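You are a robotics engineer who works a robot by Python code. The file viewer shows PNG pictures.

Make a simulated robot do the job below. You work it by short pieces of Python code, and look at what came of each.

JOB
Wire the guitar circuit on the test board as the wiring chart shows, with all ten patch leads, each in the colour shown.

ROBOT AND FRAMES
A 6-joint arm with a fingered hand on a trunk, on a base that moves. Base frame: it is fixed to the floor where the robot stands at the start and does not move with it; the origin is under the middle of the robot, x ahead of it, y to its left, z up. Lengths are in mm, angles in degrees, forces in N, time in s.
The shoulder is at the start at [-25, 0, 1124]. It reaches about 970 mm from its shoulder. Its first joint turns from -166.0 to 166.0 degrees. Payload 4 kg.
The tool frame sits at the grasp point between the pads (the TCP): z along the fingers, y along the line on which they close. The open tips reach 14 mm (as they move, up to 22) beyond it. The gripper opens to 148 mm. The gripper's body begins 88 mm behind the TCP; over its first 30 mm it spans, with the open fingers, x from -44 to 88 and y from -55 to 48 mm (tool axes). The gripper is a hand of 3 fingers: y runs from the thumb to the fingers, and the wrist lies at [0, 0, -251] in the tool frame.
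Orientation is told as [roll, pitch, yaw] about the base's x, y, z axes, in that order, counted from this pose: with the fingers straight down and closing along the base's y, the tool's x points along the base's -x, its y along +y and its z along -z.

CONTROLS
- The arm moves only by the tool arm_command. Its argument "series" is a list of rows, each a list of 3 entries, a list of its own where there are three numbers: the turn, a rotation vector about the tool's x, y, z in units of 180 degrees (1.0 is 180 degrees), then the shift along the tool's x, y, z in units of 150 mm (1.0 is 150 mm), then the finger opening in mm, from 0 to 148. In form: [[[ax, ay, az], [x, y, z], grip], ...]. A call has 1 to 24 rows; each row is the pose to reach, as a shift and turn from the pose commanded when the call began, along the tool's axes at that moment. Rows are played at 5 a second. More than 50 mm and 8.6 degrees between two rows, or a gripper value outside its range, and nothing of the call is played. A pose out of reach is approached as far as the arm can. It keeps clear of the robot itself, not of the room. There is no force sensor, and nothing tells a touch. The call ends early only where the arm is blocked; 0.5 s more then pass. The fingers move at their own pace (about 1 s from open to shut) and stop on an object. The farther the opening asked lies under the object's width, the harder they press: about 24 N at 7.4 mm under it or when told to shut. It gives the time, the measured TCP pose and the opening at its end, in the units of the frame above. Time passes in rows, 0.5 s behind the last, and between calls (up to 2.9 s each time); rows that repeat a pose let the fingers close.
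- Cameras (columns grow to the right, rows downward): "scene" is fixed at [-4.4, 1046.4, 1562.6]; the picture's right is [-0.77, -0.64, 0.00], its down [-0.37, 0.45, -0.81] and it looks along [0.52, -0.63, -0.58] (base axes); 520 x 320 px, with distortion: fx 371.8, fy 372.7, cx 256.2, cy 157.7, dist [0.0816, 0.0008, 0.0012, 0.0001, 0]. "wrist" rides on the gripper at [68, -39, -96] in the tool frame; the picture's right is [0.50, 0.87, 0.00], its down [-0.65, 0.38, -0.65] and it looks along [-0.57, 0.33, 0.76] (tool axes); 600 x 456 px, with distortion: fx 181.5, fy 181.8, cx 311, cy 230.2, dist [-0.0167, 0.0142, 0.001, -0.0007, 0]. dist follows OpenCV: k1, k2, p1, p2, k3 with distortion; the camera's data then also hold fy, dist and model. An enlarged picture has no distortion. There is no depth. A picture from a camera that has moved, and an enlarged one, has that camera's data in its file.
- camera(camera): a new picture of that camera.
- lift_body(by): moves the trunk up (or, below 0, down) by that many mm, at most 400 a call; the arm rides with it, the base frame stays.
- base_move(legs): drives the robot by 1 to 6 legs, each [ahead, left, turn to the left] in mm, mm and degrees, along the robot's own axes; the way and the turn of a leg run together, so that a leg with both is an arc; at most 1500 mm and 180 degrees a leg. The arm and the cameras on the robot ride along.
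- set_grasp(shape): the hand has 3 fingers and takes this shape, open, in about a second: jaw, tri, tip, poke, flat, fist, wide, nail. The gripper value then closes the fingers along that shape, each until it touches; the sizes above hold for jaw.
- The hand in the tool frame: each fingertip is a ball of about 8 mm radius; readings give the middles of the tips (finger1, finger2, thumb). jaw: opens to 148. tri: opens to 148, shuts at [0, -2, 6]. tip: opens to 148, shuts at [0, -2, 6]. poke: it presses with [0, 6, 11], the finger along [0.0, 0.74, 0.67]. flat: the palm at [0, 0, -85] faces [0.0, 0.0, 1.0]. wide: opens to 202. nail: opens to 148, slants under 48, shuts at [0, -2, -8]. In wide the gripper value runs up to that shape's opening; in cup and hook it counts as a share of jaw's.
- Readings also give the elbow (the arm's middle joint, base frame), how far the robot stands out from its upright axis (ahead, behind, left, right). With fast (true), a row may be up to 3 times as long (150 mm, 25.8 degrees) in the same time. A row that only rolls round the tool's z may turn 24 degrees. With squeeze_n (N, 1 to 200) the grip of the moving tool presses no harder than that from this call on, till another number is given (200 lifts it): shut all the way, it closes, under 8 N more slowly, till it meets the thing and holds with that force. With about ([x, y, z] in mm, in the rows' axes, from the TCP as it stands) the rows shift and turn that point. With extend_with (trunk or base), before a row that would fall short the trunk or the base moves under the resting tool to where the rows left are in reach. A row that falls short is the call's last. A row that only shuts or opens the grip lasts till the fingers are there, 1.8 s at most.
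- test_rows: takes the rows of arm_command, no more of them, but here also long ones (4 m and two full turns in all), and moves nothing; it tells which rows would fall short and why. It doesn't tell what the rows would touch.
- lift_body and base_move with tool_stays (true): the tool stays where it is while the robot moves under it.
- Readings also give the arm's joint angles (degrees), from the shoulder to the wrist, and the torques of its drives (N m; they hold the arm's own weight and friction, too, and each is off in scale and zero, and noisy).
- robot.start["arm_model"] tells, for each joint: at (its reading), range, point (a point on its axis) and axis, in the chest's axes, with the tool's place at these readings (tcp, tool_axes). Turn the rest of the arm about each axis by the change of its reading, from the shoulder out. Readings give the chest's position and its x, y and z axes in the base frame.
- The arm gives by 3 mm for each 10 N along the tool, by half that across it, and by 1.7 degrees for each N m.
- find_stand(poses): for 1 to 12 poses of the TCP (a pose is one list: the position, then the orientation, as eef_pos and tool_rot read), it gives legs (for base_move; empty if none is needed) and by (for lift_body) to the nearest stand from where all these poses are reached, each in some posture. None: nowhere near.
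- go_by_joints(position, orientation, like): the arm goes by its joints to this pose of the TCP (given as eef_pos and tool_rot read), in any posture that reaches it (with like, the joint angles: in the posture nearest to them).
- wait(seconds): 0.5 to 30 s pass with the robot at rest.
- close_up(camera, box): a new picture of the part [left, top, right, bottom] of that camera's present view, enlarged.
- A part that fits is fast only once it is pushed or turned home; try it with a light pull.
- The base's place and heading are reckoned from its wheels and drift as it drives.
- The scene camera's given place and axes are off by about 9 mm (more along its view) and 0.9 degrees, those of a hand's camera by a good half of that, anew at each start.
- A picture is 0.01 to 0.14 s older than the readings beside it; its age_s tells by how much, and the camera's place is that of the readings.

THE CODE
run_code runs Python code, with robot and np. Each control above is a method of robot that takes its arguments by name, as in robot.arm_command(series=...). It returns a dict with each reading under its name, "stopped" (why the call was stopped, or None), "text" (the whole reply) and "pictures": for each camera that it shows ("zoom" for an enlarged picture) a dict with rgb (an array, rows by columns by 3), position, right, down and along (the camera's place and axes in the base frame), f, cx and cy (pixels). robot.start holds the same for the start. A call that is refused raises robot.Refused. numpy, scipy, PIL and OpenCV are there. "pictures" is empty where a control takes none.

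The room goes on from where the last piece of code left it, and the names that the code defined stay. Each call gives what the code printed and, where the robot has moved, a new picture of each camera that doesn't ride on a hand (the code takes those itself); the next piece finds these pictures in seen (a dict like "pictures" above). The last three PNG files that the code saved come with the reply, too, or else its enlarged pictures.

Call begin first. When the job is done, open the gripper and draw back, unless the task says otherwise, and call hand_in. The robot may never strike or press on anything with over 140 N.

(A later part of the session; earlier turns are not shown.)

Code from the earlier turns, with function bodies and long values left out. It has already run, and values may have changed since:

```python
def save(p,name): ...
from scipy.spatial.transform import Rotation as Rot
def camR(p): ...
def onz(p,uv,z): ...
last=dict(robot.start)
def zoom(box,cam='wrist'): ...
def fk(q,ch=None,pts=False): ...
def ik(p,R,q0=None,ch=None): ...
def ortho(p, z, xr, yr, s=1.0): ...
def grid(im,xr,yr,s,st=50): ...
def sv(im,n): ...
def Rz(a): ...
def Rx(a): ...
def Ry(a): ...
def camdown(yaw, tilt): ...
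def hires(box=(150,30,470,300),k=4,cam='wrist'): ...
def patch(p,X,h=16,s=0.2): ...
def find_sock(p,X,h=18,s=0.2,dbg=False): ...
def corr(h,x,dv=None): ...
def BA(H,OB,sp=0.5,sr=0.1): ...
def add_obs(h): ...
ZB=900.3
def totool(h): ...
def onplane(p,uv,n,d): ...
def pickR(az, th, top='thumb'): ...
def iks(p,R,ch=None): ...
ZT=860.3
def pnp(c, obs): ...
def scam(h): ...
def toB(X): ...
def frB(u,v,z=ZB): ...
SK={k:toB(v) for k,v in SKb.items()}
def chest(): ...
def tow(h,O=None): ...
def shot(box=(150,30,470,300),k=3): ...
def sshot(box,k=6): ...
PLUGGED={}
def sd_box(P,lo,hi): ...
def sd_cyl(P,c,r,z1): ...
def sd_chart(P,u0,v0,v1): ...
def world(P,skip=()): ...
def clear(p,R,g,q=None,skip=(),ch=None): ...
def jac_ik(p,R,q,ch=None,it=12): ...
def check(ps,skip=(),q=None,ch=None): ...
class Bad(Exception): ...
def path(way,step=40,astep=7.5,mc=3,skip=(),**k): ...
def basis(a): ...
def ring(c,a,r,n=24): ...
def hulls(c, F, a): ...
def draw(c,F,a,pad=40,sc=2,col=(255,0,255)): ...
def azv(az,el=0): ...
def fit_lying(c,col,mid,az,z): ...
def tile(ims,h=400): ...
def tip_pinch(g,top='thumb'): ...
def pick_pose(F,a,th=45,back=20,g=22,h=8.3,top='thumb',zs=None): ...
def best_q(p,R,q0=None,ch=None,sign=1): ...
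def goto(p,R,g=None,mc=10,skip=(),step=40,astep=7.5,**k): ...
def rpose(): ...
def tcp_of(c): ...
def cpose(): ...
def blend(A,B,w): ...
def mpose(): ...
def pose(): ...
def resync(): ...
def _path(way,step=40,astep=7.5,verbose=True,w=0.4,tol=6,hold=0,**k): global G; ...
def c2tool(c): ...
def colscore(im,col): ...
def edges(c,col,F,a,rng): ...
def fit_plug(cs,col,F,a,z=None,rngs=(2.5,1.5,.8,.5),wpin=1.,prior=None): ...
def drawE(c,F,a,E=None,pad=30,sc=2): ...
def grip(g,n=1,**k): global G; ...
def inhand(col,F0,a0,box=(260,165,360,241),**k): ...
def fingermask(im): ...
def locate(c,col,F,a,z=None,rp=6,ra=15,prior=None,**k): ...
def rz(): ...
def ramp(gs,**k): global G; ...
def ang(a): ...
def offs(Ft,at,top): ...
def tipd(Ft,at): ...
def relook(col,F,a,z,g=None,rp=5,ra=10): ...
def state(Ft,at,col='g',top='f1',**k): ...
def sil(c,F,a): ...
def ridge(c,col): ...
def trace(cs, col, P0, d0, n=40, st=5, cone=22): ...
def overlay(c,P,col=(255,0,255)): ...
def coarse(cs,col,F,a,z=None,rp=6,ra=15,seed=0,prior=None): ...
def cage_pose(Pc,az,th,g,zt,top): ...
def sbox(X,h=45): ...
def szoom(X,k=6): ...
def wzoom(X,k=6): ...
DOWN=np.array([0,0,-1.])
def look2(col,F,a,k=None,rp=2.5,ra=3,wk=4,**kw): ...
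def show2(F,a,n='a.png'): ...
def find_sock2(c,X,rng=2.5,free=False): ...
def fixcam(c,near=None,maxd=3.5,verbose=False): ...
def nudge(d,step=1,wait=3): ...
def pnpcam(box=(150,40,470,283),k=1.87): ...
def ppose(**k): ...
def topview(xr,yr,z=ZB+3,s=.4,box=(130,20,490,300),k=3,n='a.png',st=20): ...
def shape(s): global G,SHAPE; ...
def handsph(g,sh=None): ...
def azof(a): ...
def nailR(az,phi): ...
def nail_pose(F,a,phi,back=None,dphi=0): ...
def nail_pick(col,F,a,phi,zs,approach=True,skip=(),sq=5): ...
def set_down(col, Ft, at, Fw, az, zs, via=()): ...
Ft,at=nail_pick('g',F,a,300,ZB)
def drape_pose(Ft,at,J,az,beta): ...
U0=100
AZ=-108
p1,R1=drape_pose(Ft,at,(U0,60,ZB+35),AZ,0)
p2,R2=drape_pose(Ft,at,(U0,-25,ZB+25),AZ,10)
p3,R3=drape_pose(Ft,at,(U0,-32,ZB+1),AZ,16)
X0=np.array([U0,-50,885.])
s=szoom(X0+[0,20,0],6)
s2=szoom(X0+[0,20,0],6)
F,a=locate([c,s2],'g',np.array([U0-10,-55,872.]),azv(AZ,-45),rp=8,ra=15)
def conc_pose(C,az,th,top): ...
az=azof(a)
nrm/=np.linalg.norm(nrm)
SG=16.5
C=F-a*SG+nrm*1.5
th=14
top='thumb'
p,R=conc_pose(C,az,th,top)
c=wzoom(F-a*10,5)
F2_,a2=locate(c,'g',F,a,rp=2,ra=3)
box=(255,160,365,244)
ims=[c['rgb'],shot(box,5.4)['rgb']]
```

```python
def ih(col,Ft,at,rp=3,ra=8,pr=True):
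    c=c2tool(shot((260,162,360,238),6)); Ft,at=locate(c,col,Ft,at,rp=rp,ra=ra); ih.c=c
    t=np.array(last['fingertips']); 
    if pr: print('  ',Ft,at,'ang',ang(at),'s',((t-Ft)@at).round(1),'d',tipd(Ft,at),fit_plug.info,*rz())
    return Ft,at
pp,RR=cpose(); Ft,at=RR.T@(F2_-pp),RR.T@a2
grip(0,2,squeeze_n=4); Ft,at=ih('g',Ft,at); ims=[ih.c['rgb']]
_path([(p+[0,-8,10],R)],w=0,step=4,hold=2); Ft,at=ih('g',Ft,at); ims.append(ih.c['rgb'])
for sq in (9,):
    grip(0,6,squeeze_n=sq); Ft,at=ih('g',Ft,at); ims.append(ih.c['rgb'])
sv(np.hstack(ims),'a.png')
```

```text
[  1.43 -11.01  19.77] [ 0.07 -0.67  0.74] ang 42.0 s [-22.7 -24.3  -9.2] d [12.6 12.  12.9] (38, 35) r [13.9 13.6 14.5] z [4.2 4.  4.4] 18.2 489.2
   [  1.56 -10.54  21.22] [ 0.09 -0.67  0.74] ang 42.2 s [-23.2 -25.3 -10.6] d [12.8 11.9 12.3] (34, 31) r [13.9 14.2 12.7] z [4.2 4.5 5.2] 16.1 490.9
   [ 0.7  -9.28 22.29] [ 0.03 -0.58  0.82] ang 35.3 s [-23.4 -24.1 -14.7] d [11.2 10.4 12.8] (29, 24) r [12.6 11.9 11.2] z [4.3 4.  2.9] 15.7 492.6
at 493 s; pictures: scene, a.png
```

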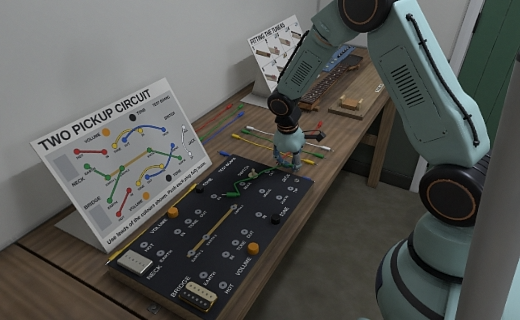

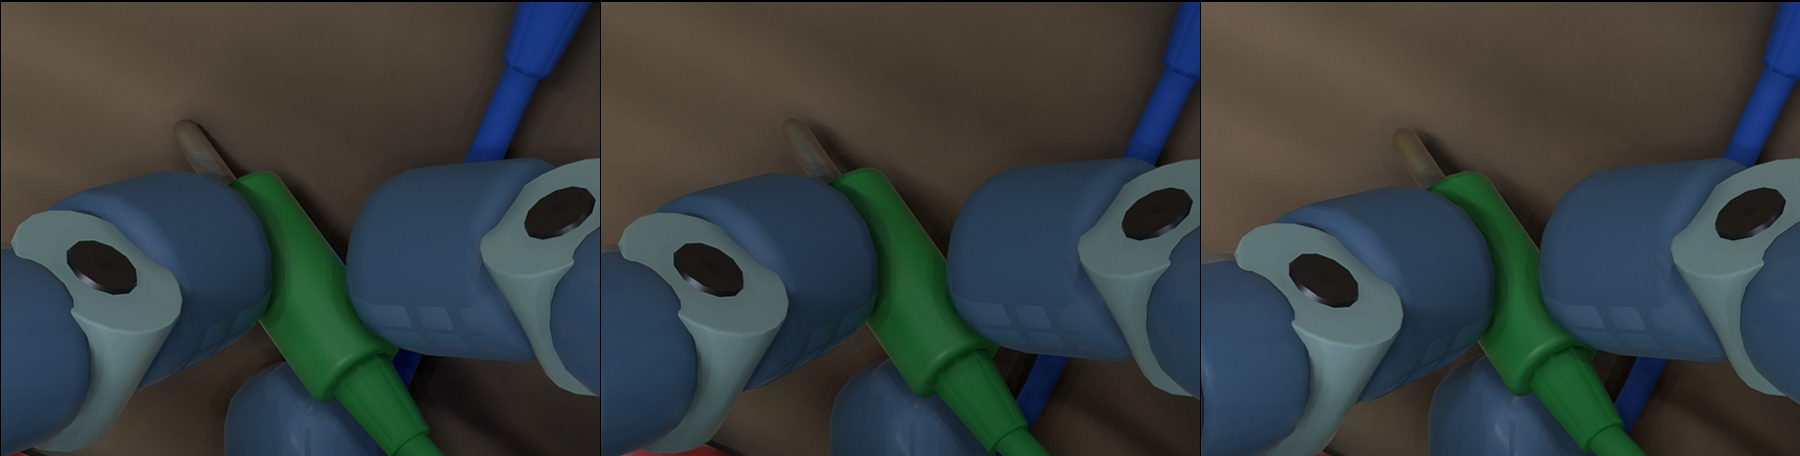

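```python
def rot_between(u,v):
    w=np.cross(u,v);s=np.linalg.norm(w); return np.eye(3) if s<1e-9 else Rot.from_rotvec(w/s*np.arctan2(s,u@v)).as_matrix()
def upright(R,at): return rot_between(R@at,DOWN)@R
def stand_regrip(col,Ft,at,T,s_end=19.,sq=12):
    R=pose()[1]; Rv=upright(R,at); tipt=Ft+13.5*at
    p0,_=pose(); tip0=p0+R@tipt; way=[]
    for t in np.linspace(0,1,10)[1:]:
        Rt=blend((p0,R),(p0,Rv),t)[1]; way.append((tip0+(T+[0,0,5]-tip0)*t-Rt@tipt,Rt))
    path(way,hold=1,verbose=False)
    Ft,at=ih(col,Ft,at); tipt=Ft+13.5*at; Rv=upright(Rv,at)
    path([(T+[0,0,-1]-Rv@tipt,Rv)],step=2,w=0,verbose=False)
    grip(0,3,squeeze_n=1); Ft,at=ih(col,Ft,at)
    Cc=np.array(last['fingertips']).mean(0); C0=Ft+((Cc-Ft)@at)*at; h0=(tipt-C0)@at-1
    Re=upright(Rv,np.array([0,0,1.])); way=[]
    for t in np.linspace(0,1,15)[1:]:
        Rt=blend((p0,Rv),(p0,Re),t)[1]; way.append((T+[0,0,h0+(13.5+s_end-h0)*t]-Rt@(C0+(np.array([0,0,6.])-C0)*t),Rt))
    path(way,w=0,hold=2,verbose=False)
    Ft,at=ih(col,np.array([0,0,6+s_end]),np.array([0,0,1.]),ra=15); im=ih.c['rgb']
    grip(0,5,squeeze_n=sq); path([(pose()[0]+[0,0,12],Re)],step=5,hold=1,verbose=False); Ft,at=ih(col,Ft,at)
    sv(np.hstack([im,ih.c['rgb']]),'a.png'); sv(drawE(ih.c,Ft,at,fit_plug.E[0]),'b.png')
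    return Ft,at
Ft,at=stand_regrip('g',Ft,at,np.array([92,-72,ZT]),s_end=18)
```

```text
[-0.06 -8.24 23.99] [ 0.02 -0.53  0.85] ang 32.2 s [-24.5 -24.7 -15.3] d [11.3  9.8 11.6] (28, 22) r [12.5 11.9  9.9] z [4.2 4.  4.8] 15.6 495.1
   [ 0.31 -8.48 23.53] [ 0.1  -0.61  0.79] ang 38.2 s [-23.3 -24.8 -11.2] d [14.8 10.5 15.6] (35, 25) r [14.7 14.3 13.9] z [4.7 5.4 5.1] 16.3 498.5
   [-0.32 -8.98 24.34] [ 0.04 -0.55  0.83] ang 33.4 s [-23.2 -24.9 -12.4] d [13.4 11.7 14. ] (35, 34) r [13.2 14.3 13.8] z [5.7 5.4 6.3] 13.1 502.7
   [-0.65 -6.34 24.75] [ 0.02 -0.39  0.92] ang 23.1 s [-22.2 -24.  -17.3] d [12.2 10.2 13.3] (27, 25) r [12.  12.3 11.7] z [5.2 4.  3.6] 13.1 504.8
at 505 s; pictures: scene, a.png, b.png
```

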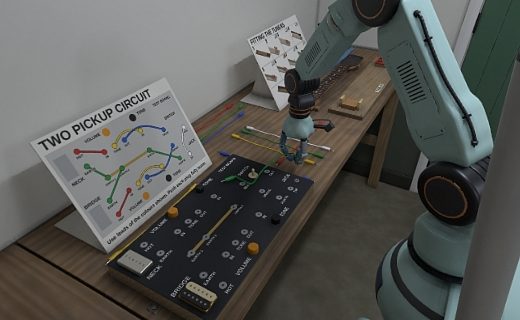

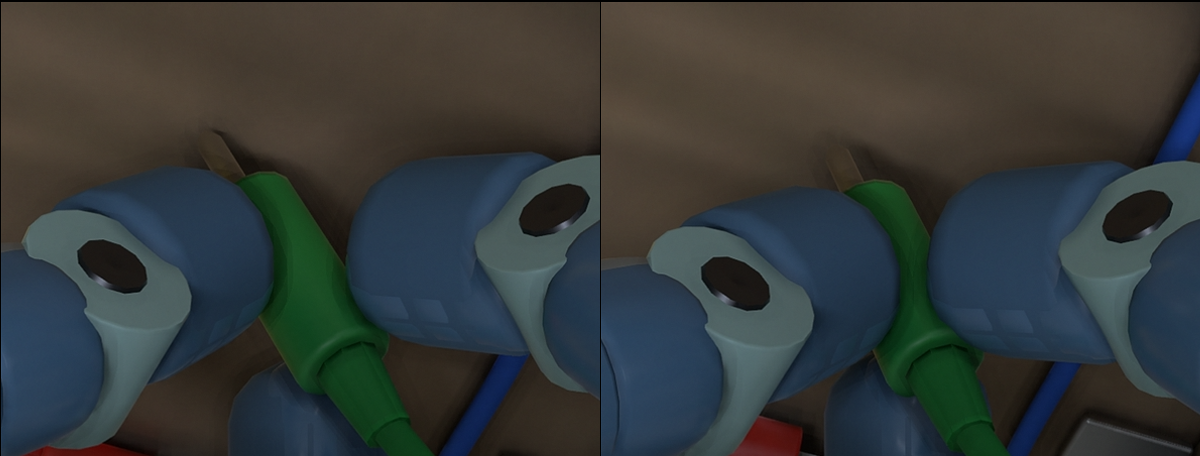

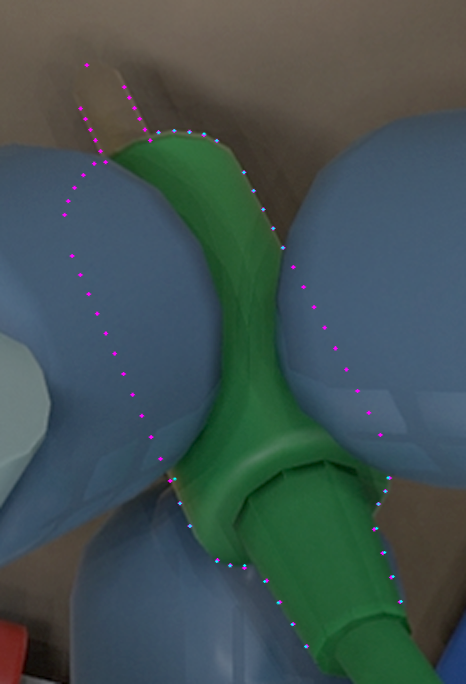

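```python
path([(pose()[0]-[0,0,7],pose()[1])],step=5,verbose=False)
ims=[]
for i in range(3):
    grip(0,4,squeeze_n=2); grip(0,6,squeeze_n=16); Ft,at=ih('g',Ft,at); ims.append(ih.c['rgb'])
    if last['finger_gap']<9: break
sv(np.hstack(ims),'a.png')
```

```text
[-0.51 -5.55 24.55] [ 0.01 -0.33  0.95] ang 19.0 s [-22.9 -23.4 -18.4] d [11.4 10.4 11. ] (25, 24) r [11.2 11.8 10. ] z [3.5 3.6 3.6] 12.6 507.9
   [-0.82 -4.99 24.62] [-0.01 -0.3   0.95] ang 17.5 s [-22.9 -22.2 -18.3] d [11.3  9.8 10.5] (24, 24) r [11.3 10.9  9.5] z [3.6 4.3 4. ] 12.7 510.4
   [-0.52 -4.37 24.53] [ 0.01 -0.28  0.96] ang 16.3 s [-21.9 -23.  -18.3] d [10.7 11.1 10.6] (25, 24) r [10.8 12.6  9.4] z [4.4 3.8 4. ] 13.7 513.0
at 513 s; pictures: scene, a.png
```

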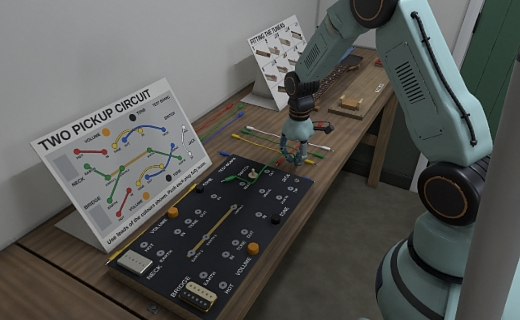

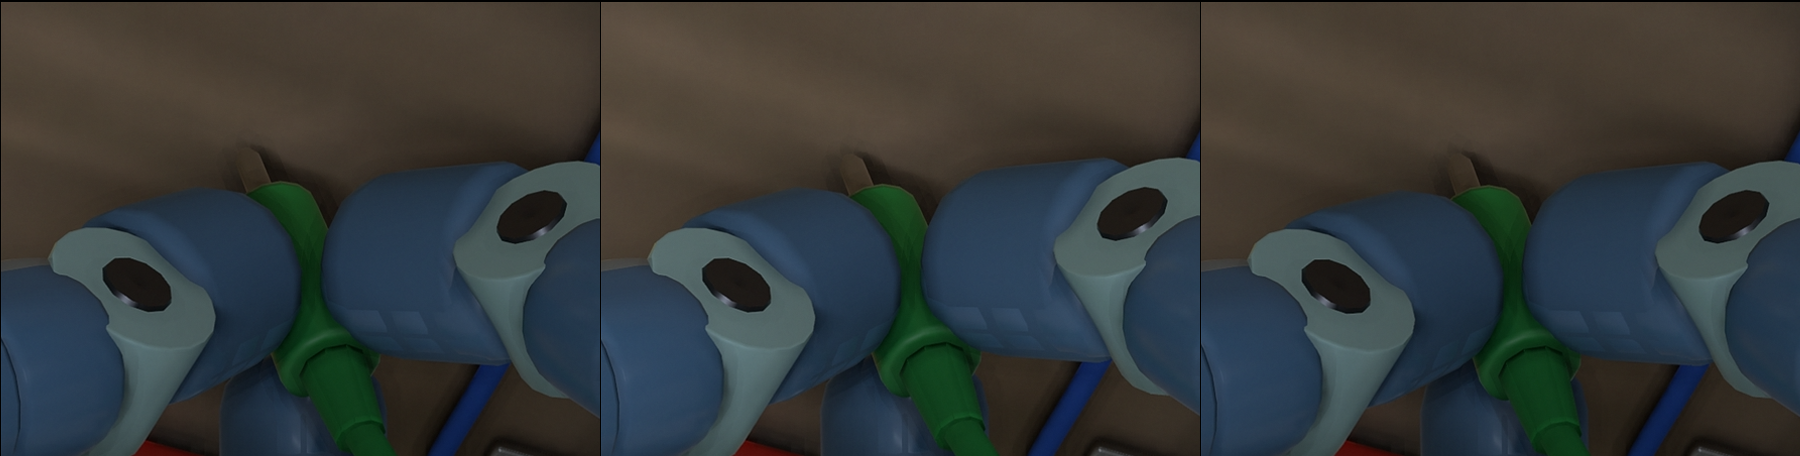

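```python
def insR(at,az,top='thumb'): return upright(pickR(az,0,top),at)
K='NE'
way=[((95,-60,990),insR(at,-99)),((105,20,1070),insR(at,-105)),((120,120,1120),insR(at,-130)),((150,220,1130),insR(at,-190)),((180,300,1110),insR(at,-250)),((199,390,1020),insR(at,-275))]
R=insR(at,-275); way.append((SK[K]+[0,0,14]-R@(Ft+13.5*at),R))
path(way,step=22,astep=6,hold=3)
Ft,at=ih('g',Ft,at); pp,RR=pose()
F,a=look2('g',pp+RR@Ft,RR@at,K,ra=5,wk=5); show2(F,a)
s=sshot((100,130,330,320),3); save(s,'b.png')
```

```text
at [200.27 419.93 953.53] gap 12.1 q [-34.  46.   0.  65. -18.  74. 135.] clr (26.0, 'puN', 20)
   [-0.79 -2.04 25.77] [ 0.04 -0.22  0.97] ang 13.2 s [-22.1 -22.5 -19.8] d [11.2  9.9 12. ] (27, 24) r [10.8 12.6  9.2] z [4.4 4.9 3.7] 12.1 523.9
  tip [ 1.3  -5.12 16.19] axis [ 0.01 -0.07 -1.  ] (64, 50) [27, 37] fix [ 1.19 -0.97  0.  ] [ 0.41 -0.26  0.  ]
at 524 s; pictures: scene, a.png, b.png
```

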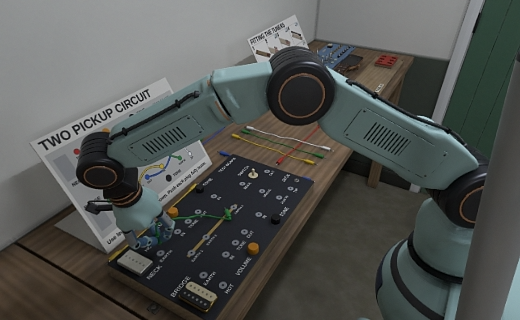

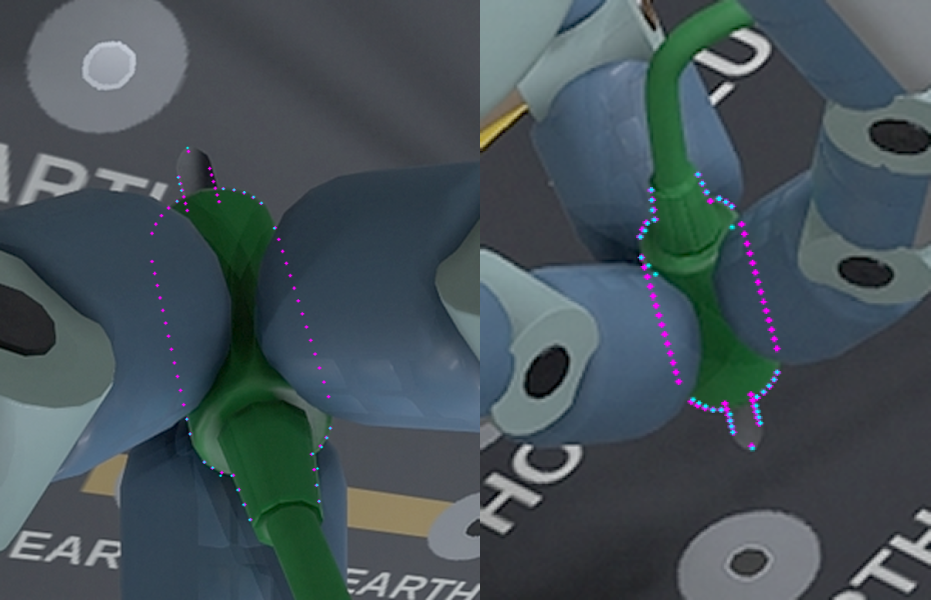

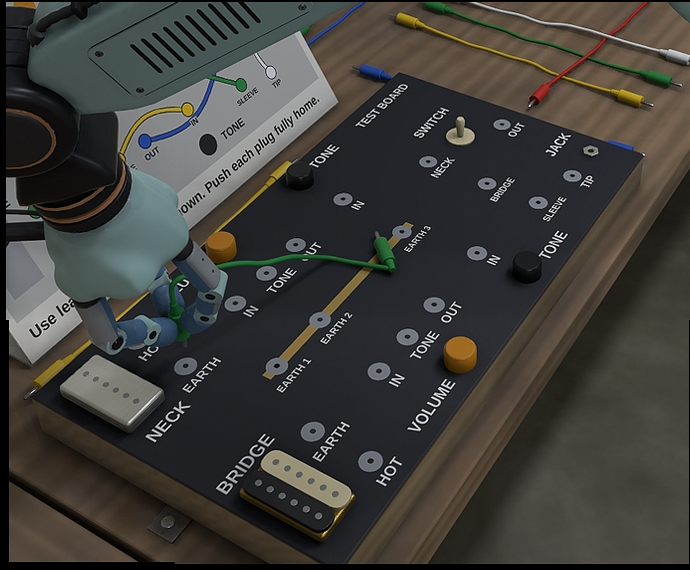

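```python
def force():
    # rough vertical force from the drive torques (N, up positive), relative use only
    q=np.array(last['joint angles']);p0=fk(q)[0];J=[]
    for j in (1,3):
        q2=q.copy();q2[j]+=.01;J.append((fk(q2)[0]-p0)[2]/np.radians(.01)/1000)
    J=np.array(J);t=np.array(last['joint torques'])[[1,3]];return -float(J@t/(J@J))
def centre(col,F,a,K,hs=(5,2.5,1.5,1.5,1.5),skip=(),**kw):
    for i,hz in enumerate(hs):
        tip=F+13.5*a;e=tip-SK[K];tl=np.degrees(np.arccos(-a[2]))
        if i>=2 and np.hypot(*e[:2])<.4 and e[2]<2.6 and tl<3: return F,a
        pp,RR=pose();Q=rot_between(a,DOWN) if tl>1.2 else np.eye(3)
        tgt=SK[K]+[0,0,hz]; 
        if i>=2: tgt[:2]+=.2*e[:2]
        path([(tgt+Q@(pp-tip),Q@RR)],step=3,astep=3,w=0,hold=2,verbose=False,mc=-1,skip=skip)
        a=Q@a;F,a=look2(col,tgt-13.5*a,a,K,wk=5,rp=2,ra=3,**kw)
    return F,a
F,a=centre('g',F,a,K); show2(F,a); f0=force(); print('F0',f0)
for dz in (3.5,2,2):
    nudge([0,0,-dz],1,0.5); F,a=look2('g',F+[0,0,-dz*.7],a,K,wk=5,wpin=0); print('   force',round(force()-f0,1),*rz())
show2(F,a,'b.png')
```

```text
tip [-0.56  0.24  4.07] axis [ 0. -0. -1.] (59, 42) [23, 36] fix [ 1.37 -0.8   0.  ] [ 0.38 -0.34  0.  ]
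  tip [-0.51  0.17  2.3 ] axis [-0.01 -0.01 -1.  ] (58, 44) [23, 35] fix [ 0.01 -1.89  0.  ] [ 0.38 -0.34  0.  ]
  tip [0.32 0.92 2.49] axis [-0. -0. -1.] (58, 45) [23, 35] fix [ 0.44 -0.49  0.  ] [ 0.38 -0.34  0.  ]
  tip [0.07 0.35 0.78] axis [-0.01  0.01 -1.  ] (55, 42) [24, 31] fix [-0.32 -0.66  0.  ] [ 0.39 -0.34  0.  ]
F0 -37.17084307337049
  tip [-0.02  0.01 -1.96] axis [-0.  0. -1.] (58, 50) [25, 33] fix [-0.21  0.31  0.  ] [ 0.32 -0.26  0.  ]
   force 0.2 r [11.1 12.5  9.2] z [3.8 4.  3.7] 12.5 529.1
  tip [ 0.02  0.15 -3.18] axis [ 0.  0. -1.] (64, 56) [28, 36] fix [ 0.42 -0.49  0.  ] [ 0.44 -0.3   0.  ]
   force 2.1 r [11.1 11.3  9.2] z [3.8 3.4 3.7] 12.8 530.1
  tip [ 0.03  0.09 -4.26] axis [ 0.  0. -1.] (65, 56) [26, 39] fix [ 0.35 -0.79  0.  ] [ 0.45 -0.3   0.  ]
   force 4.0 r [11.1 11.3  9.2] z [3.8 3.4 3.7] 12.9 531.3
at 531 s; pictures: scene, a.png, b.png
```

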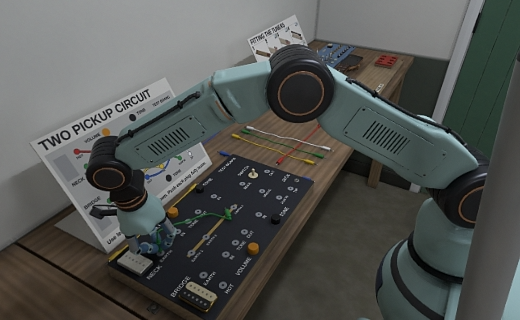

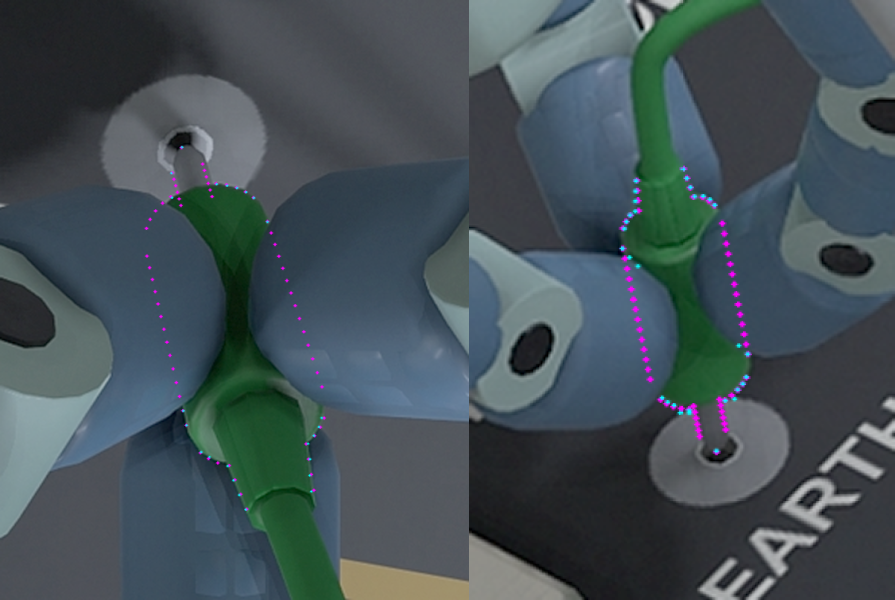

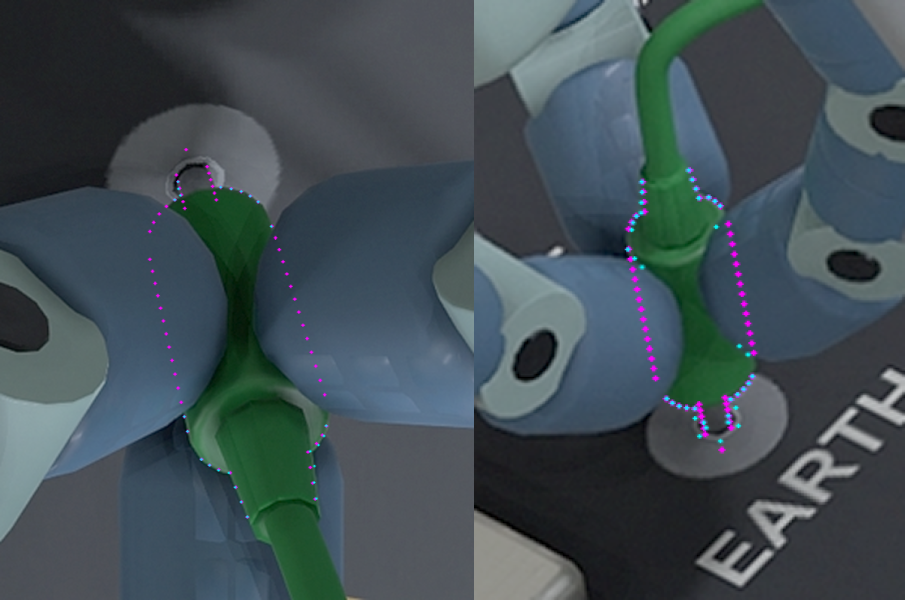

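```python
for dz in (2.5,2.5,2.5,2.5,2,2,2,2):
    nudge([0,0,-dz],1,0.5); F0=F; F,a=look2('g',F+[0,0,-dz*.7],a,K,wk=5,wpin=0); f=force()-f0; print('   force',round(f,1),*rz())
    if f>25 or (F[2]-ZB<1.2 and F0[2]-F[2]<.4): break
show2(F,a,'b.png')
```

```text
tip [-0.03  0.02 -6.67] axis [-0.01 -0.   -1.  ] (61, 48) [24, 37] fix [-0.63 -1.04  0.  ] [ 0.43 -0.24  0.  ]
   force 2.9 r [11.1 11.3  9.2] z [3.8 3.4 3.7] 12.9 532.6
  tip [-0.26 -0.4  -7.95] axis [-0.01 -0.02 -1.  ] (57, 46) [24, 33] fix [-2.27 -0.65  0.  ] [ 0.44 -0.3   0.  ]
   force 5.4 r [11.1 11.3  9.2] z [3.8 3.4 3.7] 12.2 533.8
  tip [-0.15 -0.23 -8.93] axis [-0.01 -0.01 -1.  ] (55, 43) [23, 32] fix [ 1.37 -0.96  0.  ] [ 0.4  -0.28  0.  ]
   force 8.6 r [11.1 11.3  9.2] z [3.8 3.4 3.7] 12.5 535.4
  tip [  0.27  -0.34 -12.19] axis [ 0.   -0.02 -1.  ] (52, 32) [23, 29] fix None [ 0.37 -0.32  0.  ]
   force 8.5 r [11.1 11.3  9.2] z [3.8 3.4 3.7] 12.7 536.7
  tip [  0.43  -0.48 -14.6 ] axis [-0.01 -0.   -1.  ] (51, 38) [22, 29] fix None [ 0.41 -0.37  0.  ]
   force 9.0 r [11.1 11.3  9.2] z [3.8 3.4 3.7] 12.7 537.9
  tip [  0.54  -0.35 -14.6 ] axis [-0.  0. -1.] (51, 37) [22, 29] fix None [ 0.42 -0.19  0.  ]
   force 13.2 r [11.1 12.6  9.2] z [3.8 4.4 3.7] 13.0 539.1
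at 539 s; pictures: scene, b.png
```

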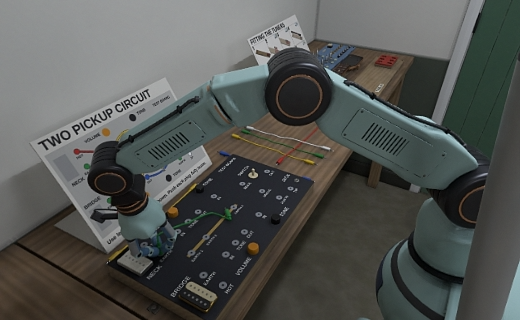

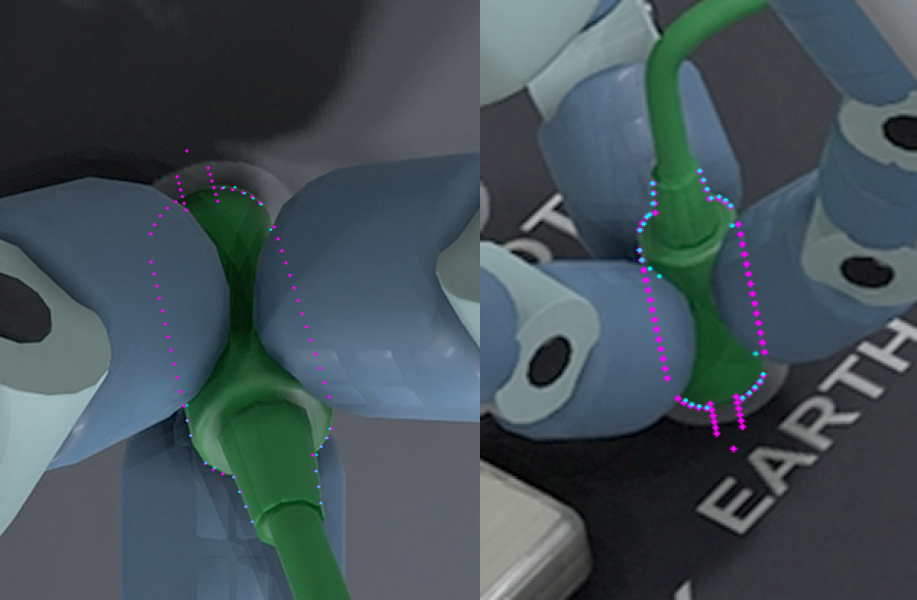

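```python
nudge([0,0,-1.5],1,.5); print(force()-f0)
nudge([0,0,7],1.5,.5); print('light pull',force()-f0); s=fixcam(szoom(F,6),F); F1_,a1=fit_plug(s,'g',SK[K],DOWN,rngs=(2,1),wpin=0,prior=lambda F,a:np.r_[(F[:2]-SK[K][:2])/.1,a[:2]/.01]); print(F1_-SK[K])
ramp(np.linspace(14,30,8)); pp,RR=pose(); PLUGGED[K]='g'
path([(pp+[0,0,70],RR)],step=10,mc=-3)
def seated(K,col,both=True):
    cs=[fixcam(szoom(SK[K]+[0,0,12],6),SK[K])]+([fixcam(wzoom(SK[K]+[0,0,12],4),SK[K])] if both else [])
    F,a=fit_plug(cs,col,SK[K]+[0,0,.5],DOWN,rngs=(2,1.2,.7),wpin=0,prior=lambda F,a:np.r_[(F[:2]-SK[K][:2])/.2,a[:2]/.02])
    print('  seated',K,F-SK[K],a,fit_plug.info); seated.im=tile([drawE(c,F,a,e,pad=60) for c,e in zip(cs,fit_plug.E)],500); return F[2]-ZB
seated(K,'g'); sv(seated.im,'a.png')
s=sshot((110,160,290,300),4); save(s,'b.png')
```

```text
15.300532179719717
light pull 2.1990727983096505
[-0.03 -0.04 -0.3 ]
at [200.17 421.   992.76] gap 29.8 q [-34.  42.   0.  66. -14.  75. 132.] clr (-1.1, 'puN', 20)
  seated NE [-0.12 -0.17 -0.25] [-0.01  0.   -1.  ] (107, 77)
at 545 s; pictures: scene, a.png, b.png
```

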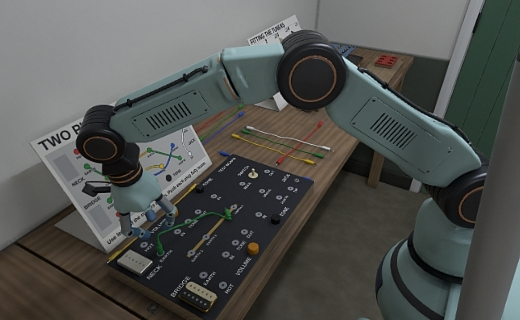

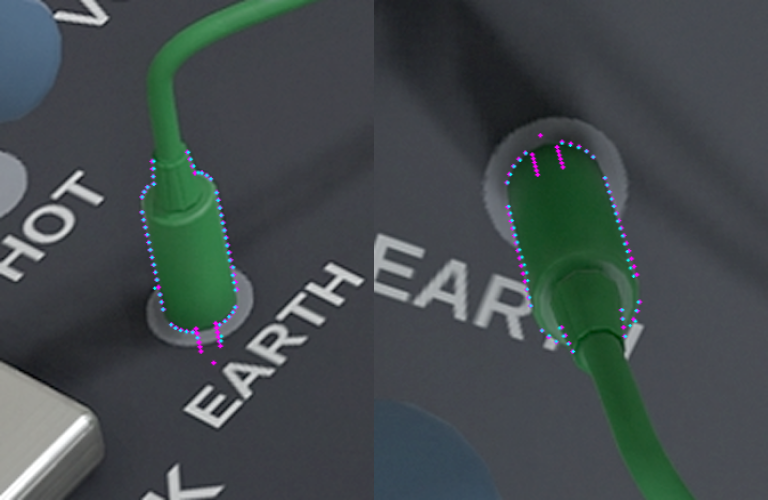

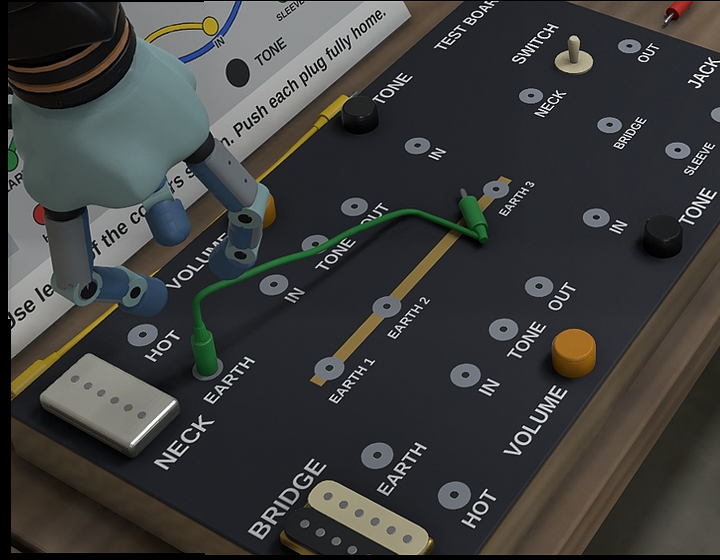

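```python
path([(pose()[0]+[-20,-40,50],pose()[1])])
goto((120,290,1060),camdown(0,8),130,hold=2)
def views(X,wk=2.2,sk=3):
    return fixcam(wzoom(X,wk),X),fixcam(szoom(X,sk),X)
c,s=views(np.array([170,310,920.]))
CB=trace([c,s],'g',SK[K]+[0,0,37],np.array([0,0,1.]),n=50,cone=40); print(CB[::2].round())
sv(tile([overlay(c,CB),overlay(s,CB)],600),'a.png')
```

```text
at [ 180.56  380.64 1043.15] gap 29.8 q [-32.  32.   0.  74. -14.  75. 129.] clr (50.6, 'pNE', 20)
at [ 119.36  290.05 1060.01] gap 129.6 q [-19.  17.   0.  95.  -0.  68. -42.] clr (81.8, 'pNE', 20)
[[ 199.  418.  937.]
 [ 199.  417.  947.]
 [ 198.  414.  957.]
 [ 193.  409.  964.]
 [ 185.  405.  968.]
 [ 177.  399.  971.]
 [ 170.  393.  974.]
 [ 162.  386.  976.]
 [ 155.  380.  978.]
 [ 148.  374.  981.]
 [ 141.  368.  985.]
 [ 134.  362.  990.]
 [ 127.  357.  994.]
 [ 120.  351.  998.]
 [ 112.  347. 1003.]
 [ 103.  345. 1007.]
 [  93.  344. 1009.]
 [  83.  344. 1011.]
 [  74.  345. 1012.]
 [  64.  346. 1014.]
 [  54.  347. 1016.]
 [  46.  350. 1020.]
 [  43.  357. 1026.]
 [  41.  363. 1034.]
 [  40.  369. 1042.]
 [  38.  375. 1050.]]
at 552 s; pictures: scene, a.png
```

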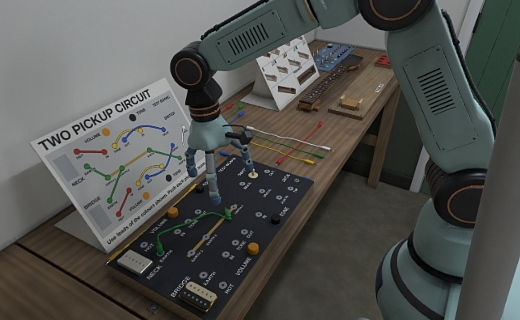

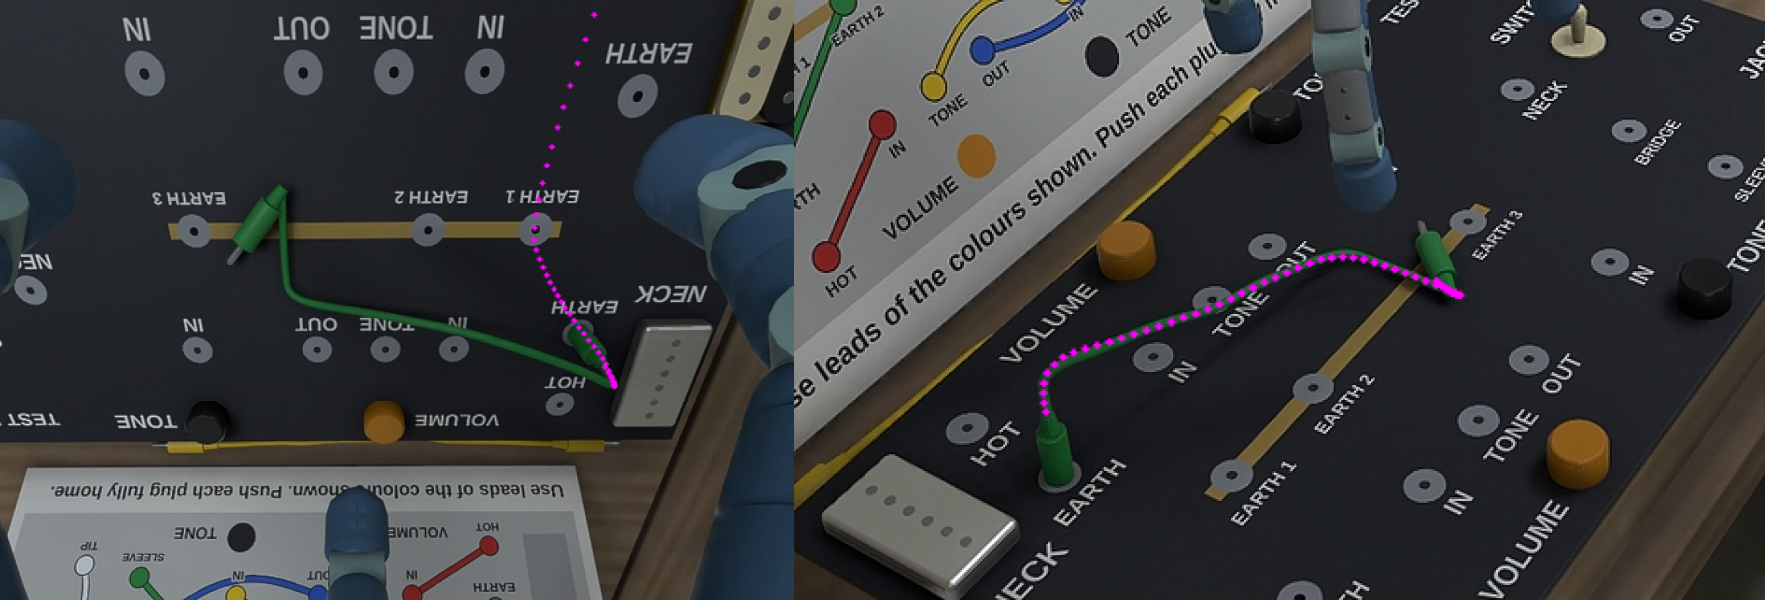

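```python
from scipy.spatial import cKDTree
from scipy.sparse import csr_matrix
from scipy.sparse.csgraph import dijkstra
def fproj(c,X):
    Xc=(X-c['position'])@camR(c); return Xc[:,:2]/Xc[:,2:]*c['f']+[c['cx'],c['cy']],c['f']/Xc[:,2]
def cable(cs,col,A,B,zmax=ZB+130,zmin=ZT,pad=130,vs=2.,tol=4.5):
    lo=np.minimum(A,B)-pad;hi=np.maximum(A,B)+pad;lo[2]=zmin;hi[2]=zmax
    X=np.stack(np.meshgrid(*[np.arange(lo[i],hi[i],vs) for i in range(3)],indexing='ij'),-1).reshape(-1,3).astype('f4')
    X=X[(X[:,2]>ZB)|(X[:,0]<0)|(X[:,0]>277)|(X[:,1]<0)|(X[:,1]>496)];cost=np.zeros(len(X))
    for c in cs:
        m,_=ridge(c,col);u,ppm=fproj(c,X);ins=(u[:,0]>1)&(u[:,1]>1)&(u[:,0]<m.shape[1]-2)&(u[:,1]<m.shape[0]-2)
        v=np.full(len(X),99.);ui=u[ins].round().astype(int);v[ins]=np.clip(2-m[ui[:,1],ui[:,0]]/ppm[ins],0,None)
        k=v<tol;X,cost=X[k],cost[k]+v[k]**2
    T=cKDTree(X);pr=T.query_pairs(vs*2.3,output_type='ndarray');d=np.linalg.norm(X[pr[:,0]]-X[pr[:,1]],axis=1)
    W=csr_matrix((d*(1+cost[pr[:,0]]+cost[pr[:,1]]),(pr[:,0],pr[:,1])),shape=(len(X),len(X)))
    i0=T.query(A)[1];D,Pd=dijkstra(W,directed=False,indices=i0,return_predecessors=True)
    ok=np.isfinite(D);i1=np.argmin(np.linalg.norm(X-B,axis=1)+1e6*~ok);P=[i1]
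    while P[-1]!=i0: P.append(Pd[P[-1]])
    P=X[P[::-1]].astype(float);s=np.r_[0,np.cumsum(np.linalg.norm(np.diff(P,axis=0),axis=1))]
    t=np.arange(0,s[-1],1.);P=np.stack([np.interp(t,s,P[:,i]) for i in range(3)],1)
    from scipy.ndimage import gaussian_filter1d
    P=gaussian_filter1d(P,3,axis=0,mode='nearest');s=np.r_[0,np.cumsum(np.linalg.norm(np.diff(P,axis=0),axis=1))];t=np.arange(0,s[-1],5.)
    return np.stack([np.interp(t,s,P[:,i]) for i in range(3)],1)
F2_,a2=locate([c,s],'g',onz(c,(242*600/600*456/600,250*456/600),ZB+6),azv(-40),z=ZB+6,rp=6,ra=20); print(F2_,azof(a2),fit_plug.info)
CB=cable([c,s],'g',SK[K]+[0,0,37],F2_-a2*34); print(len(CB)*5,CB[::3].round())
sv(tile([overlay(c,CB),overlay(s,CB)],600),'a.png')
```

```text
[144.31 233.43 907.19] -39.997295198330306 (121, 106)
245 [[199. 417. 939.]
 [199. 413. 953.]
 [192. 400. 956.]
 [186. 387. 956.]
 [182. 373. 953.]
 [178. 359. 948.]
 [178. 346. 941.]
 [175. 332. 938.]
 [172. 317. 936.]
 [174. 305. 928.]
 [174. 291. 922.]
 [174. 277. 916.]
 [174. 264. 909.]
 [167. 254. 903.]
 [152. 253. 902.]
 [137. 253. 904.]
 [123. 254. 906.]]
at 552 s; pictures: a.png
```

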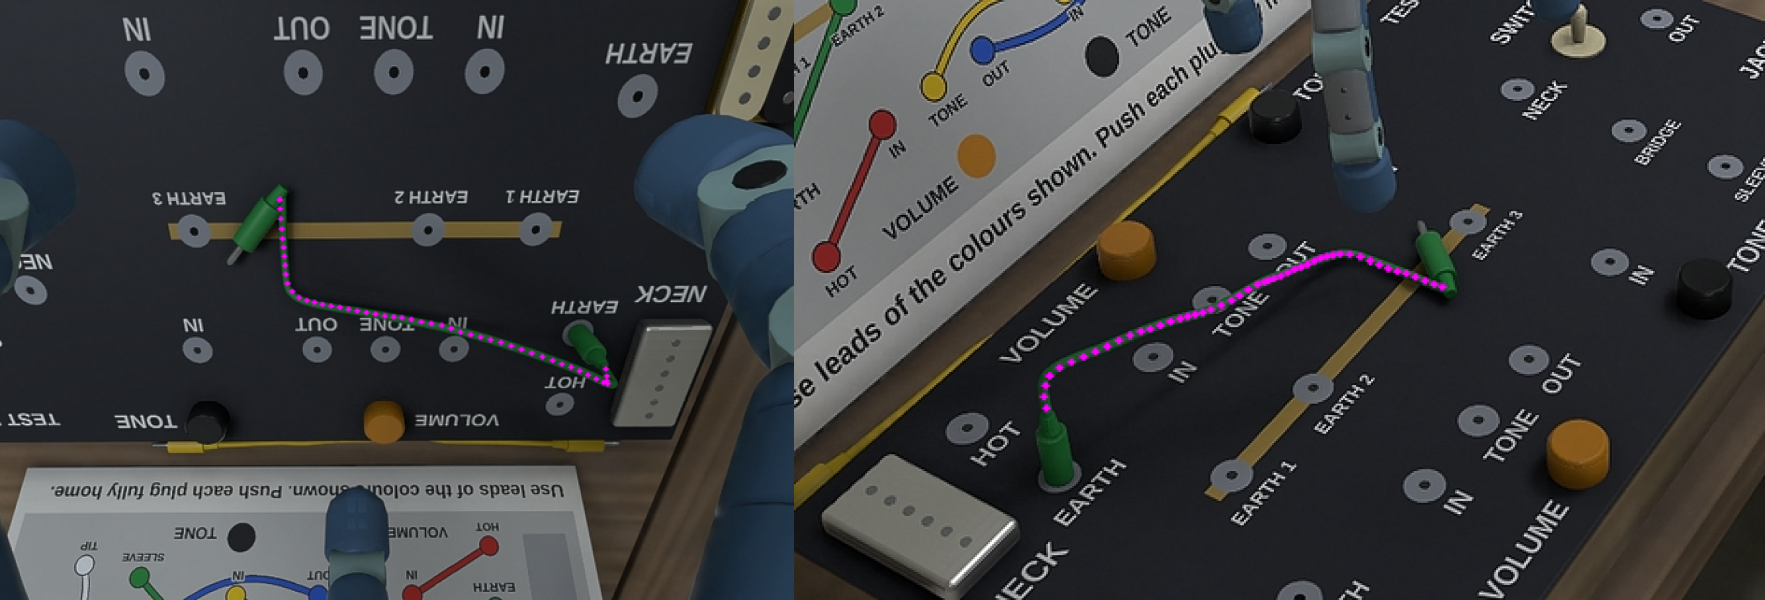

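```python
def cage(Pc,az,th,top,gc=4.5,up=1.5,skip=()):
    p,R=conc_pose(Pc+[0,0,-up],az,th,top)
    goto(p+[0,0,55],R,22,hold=2,verbose=False,skip=skip)
    path([(p+[0,0,15],R)],hold=1,w=.6,step=12,verbose=False,skip=skip); path([(p,R)],hold=1,w=0,step=5,mc=0,verbose=False,skip=skip)
    box=(255,160,365,244); ims=[shot(box,5.4)['rgb']]
    ramp(list(np.linspace(22,gc,18))+[gc]*4,squeeze_n=2); print('  cage',*rz()); ims.append(shot(box,5.4)['rgb'])
    return p,R,ims
i=27; Pc=CB[i]; d=CB[i+3]-CB[i-3]; az=azof(d); print(Pc,az,np.degrees(np.arcsin(d[2]/np.linalg.norm(d))))
p,R,ims=cage(Pc,az,35,'thumb')
A=SK[K]+[0,0,36]
def slide_pose(A,az,d,h,th,top):
    hz=ZB+h; r=np.sqrt(d*d-(hz-A[2])**2); C=np.array([A[0],A[1],hz])+azv(az)*r; return conc_pose(C,az,th,top)
AZ=-102
path([slide_pose(A,AZ,140,40,40,'thumb'),slide_pose(A,AZ,175,60,40,'thumb')],step=4,astep=2,hold=2); print(*rz())
ims.append(shot((240,130,380,236),4.2)['rgb']); s=szoom(pose()[0]+[0,50,-10],4)
sv(tile(ims,450),'a.png'); save(s,'b.png')
```

```text
[174.23 304.91 928.13] -86.12440049558053 -27.193568473498715
  cage r [10.  10.4 10.9] z [5.6 6.5 6.9] 4.4 561.2
at [163.77 252.37 965.09] gap 3.9 q [-28.  41.   0.  81. -34.  81. -36.] clr (16.4, 'board', 10)
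r [10.  10.4  9.9] z [5.6 6.5 5.8] 3.9 565.5
at 566 s; pictures: scene, a.png, b.png
```

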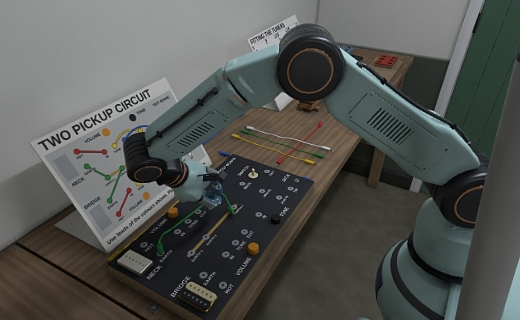

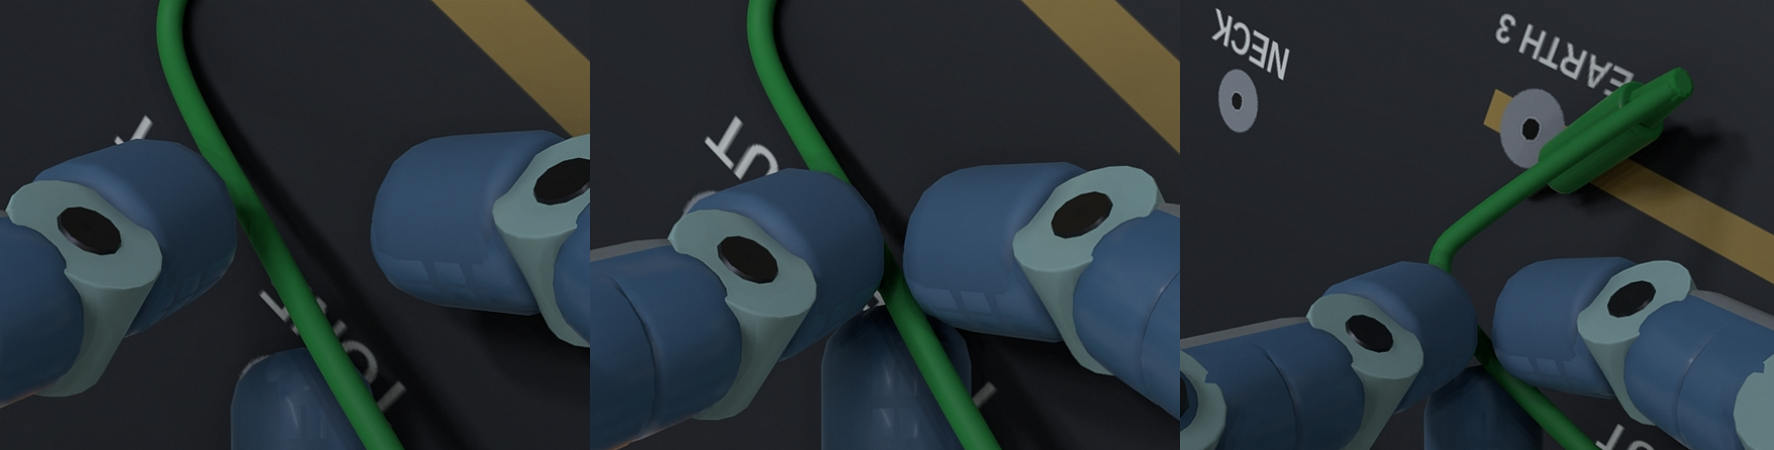

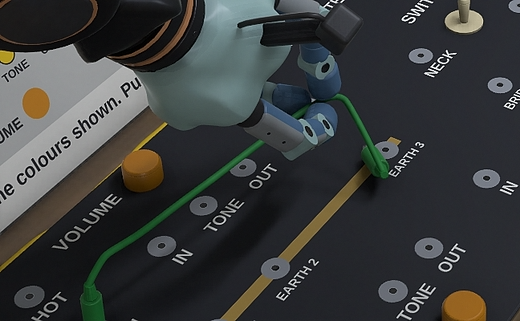

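```python
ims=[];ss=[]
for d,h,th in ((200,105,35),(225,90,32)):
    path([slide_pose(A,AZ,d,h,th,'thumb')],step=4,astep=2,hold=5); print(*rz())
    ims.append(shot((250,140,370,231),5)['rgb']); ss.append(szoom(pose()[0]+[0,40,-20],4)['rgb'])
sv(tile(ims,450),'a.png'); sv(tile(ss,450),'b.png')
```

```text
at [ 160.94  237.4  1010.59] gap 3.8 q [-26.  34.   0.  85. -31.  80. -40.] clr (52.2, 'board', 10)
r [10.  10.4  9.9] z [5.6 6.5 5.8] 3.8 569.0
at [154.19 206.86 995.16] gap 3.8 q [-23.  30.   0.  92. -31.  73. -42.] clr (78.8, 'board', 0)
r [10.  10.4  9.9] z [5.6 6.5 5.8] 3.8 571.9
at 572 s; pictures: scene, a.png, b.png
```

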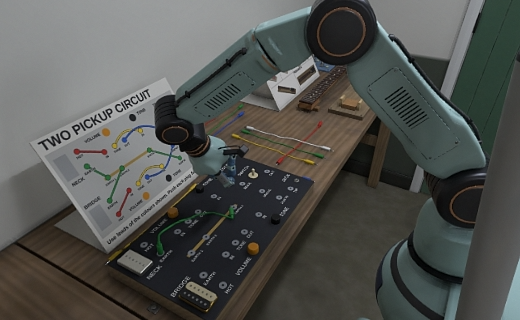

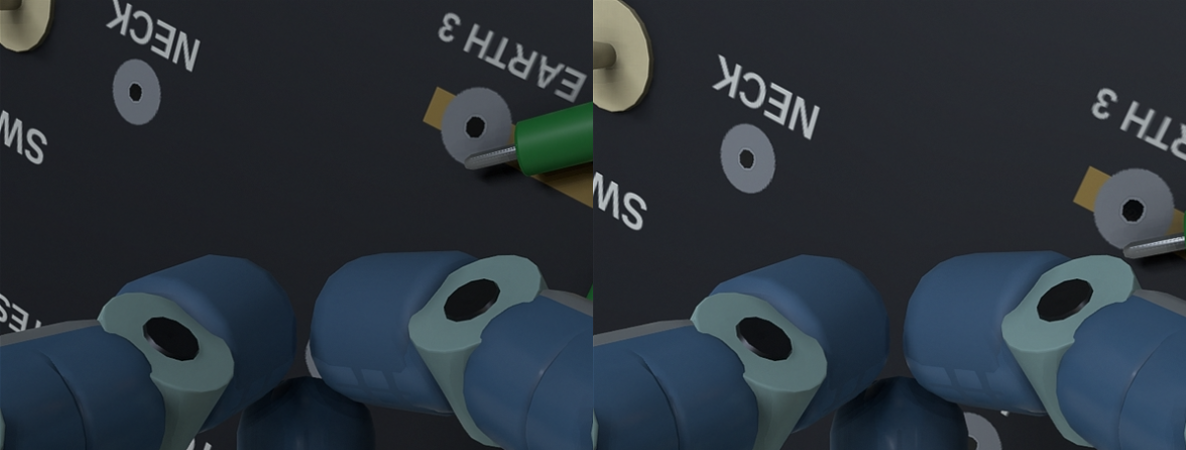

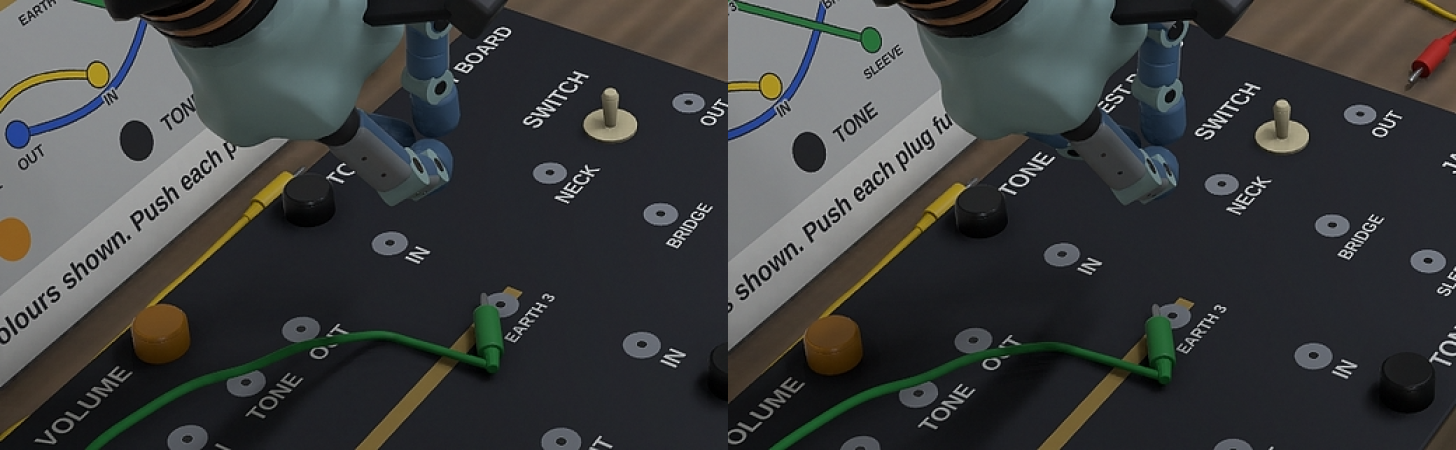

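```python
goto((130,230,1030),camdown(0,8),130,hold=2)
c,s=views(np.array([140,240,910.]),3,5)
F,a=locate([c,s],'g',np.array([140,215,ZB+6]),azv(-45),z=ZB+6,rp=8,ra=25); print(F,azof(a),fit_plug.info); sv(drawE(c,F,a,fit_plug.E[0],pad=200,sc=1),'b.png')
for phi in range(0,360,60):
    BACK=14;p,R=nail_pose(F,a,phi); q=best_q(p,R); print(phi,None if q is None else q.round())
```

```text
at [ 130.13  229.57 1030.39] gap 127.6 q [-12.  18.   0.  98.   0.  63. -50.] clr (61.0, 'tN', 10)
[138.28 221.54 906.72] -51.540569676600896 (117, 89)
0 [-12.  26.   0. 111.  -3.  35. 154.]
60 [-13.  27.   0. 110.  -3.  36.  95.]
120 [-12.  26.   0. 111.  -3.  35.  34.]
180 [-13.  27.   0. 110.  -3.  36. -25.]
240 [-12.  26.   0. 111.  -3.  35. -86.]
300 [ -13.   27.    0.  110.   -3.   36. -145.]
at 574 s; pictures: scene, b.png
```

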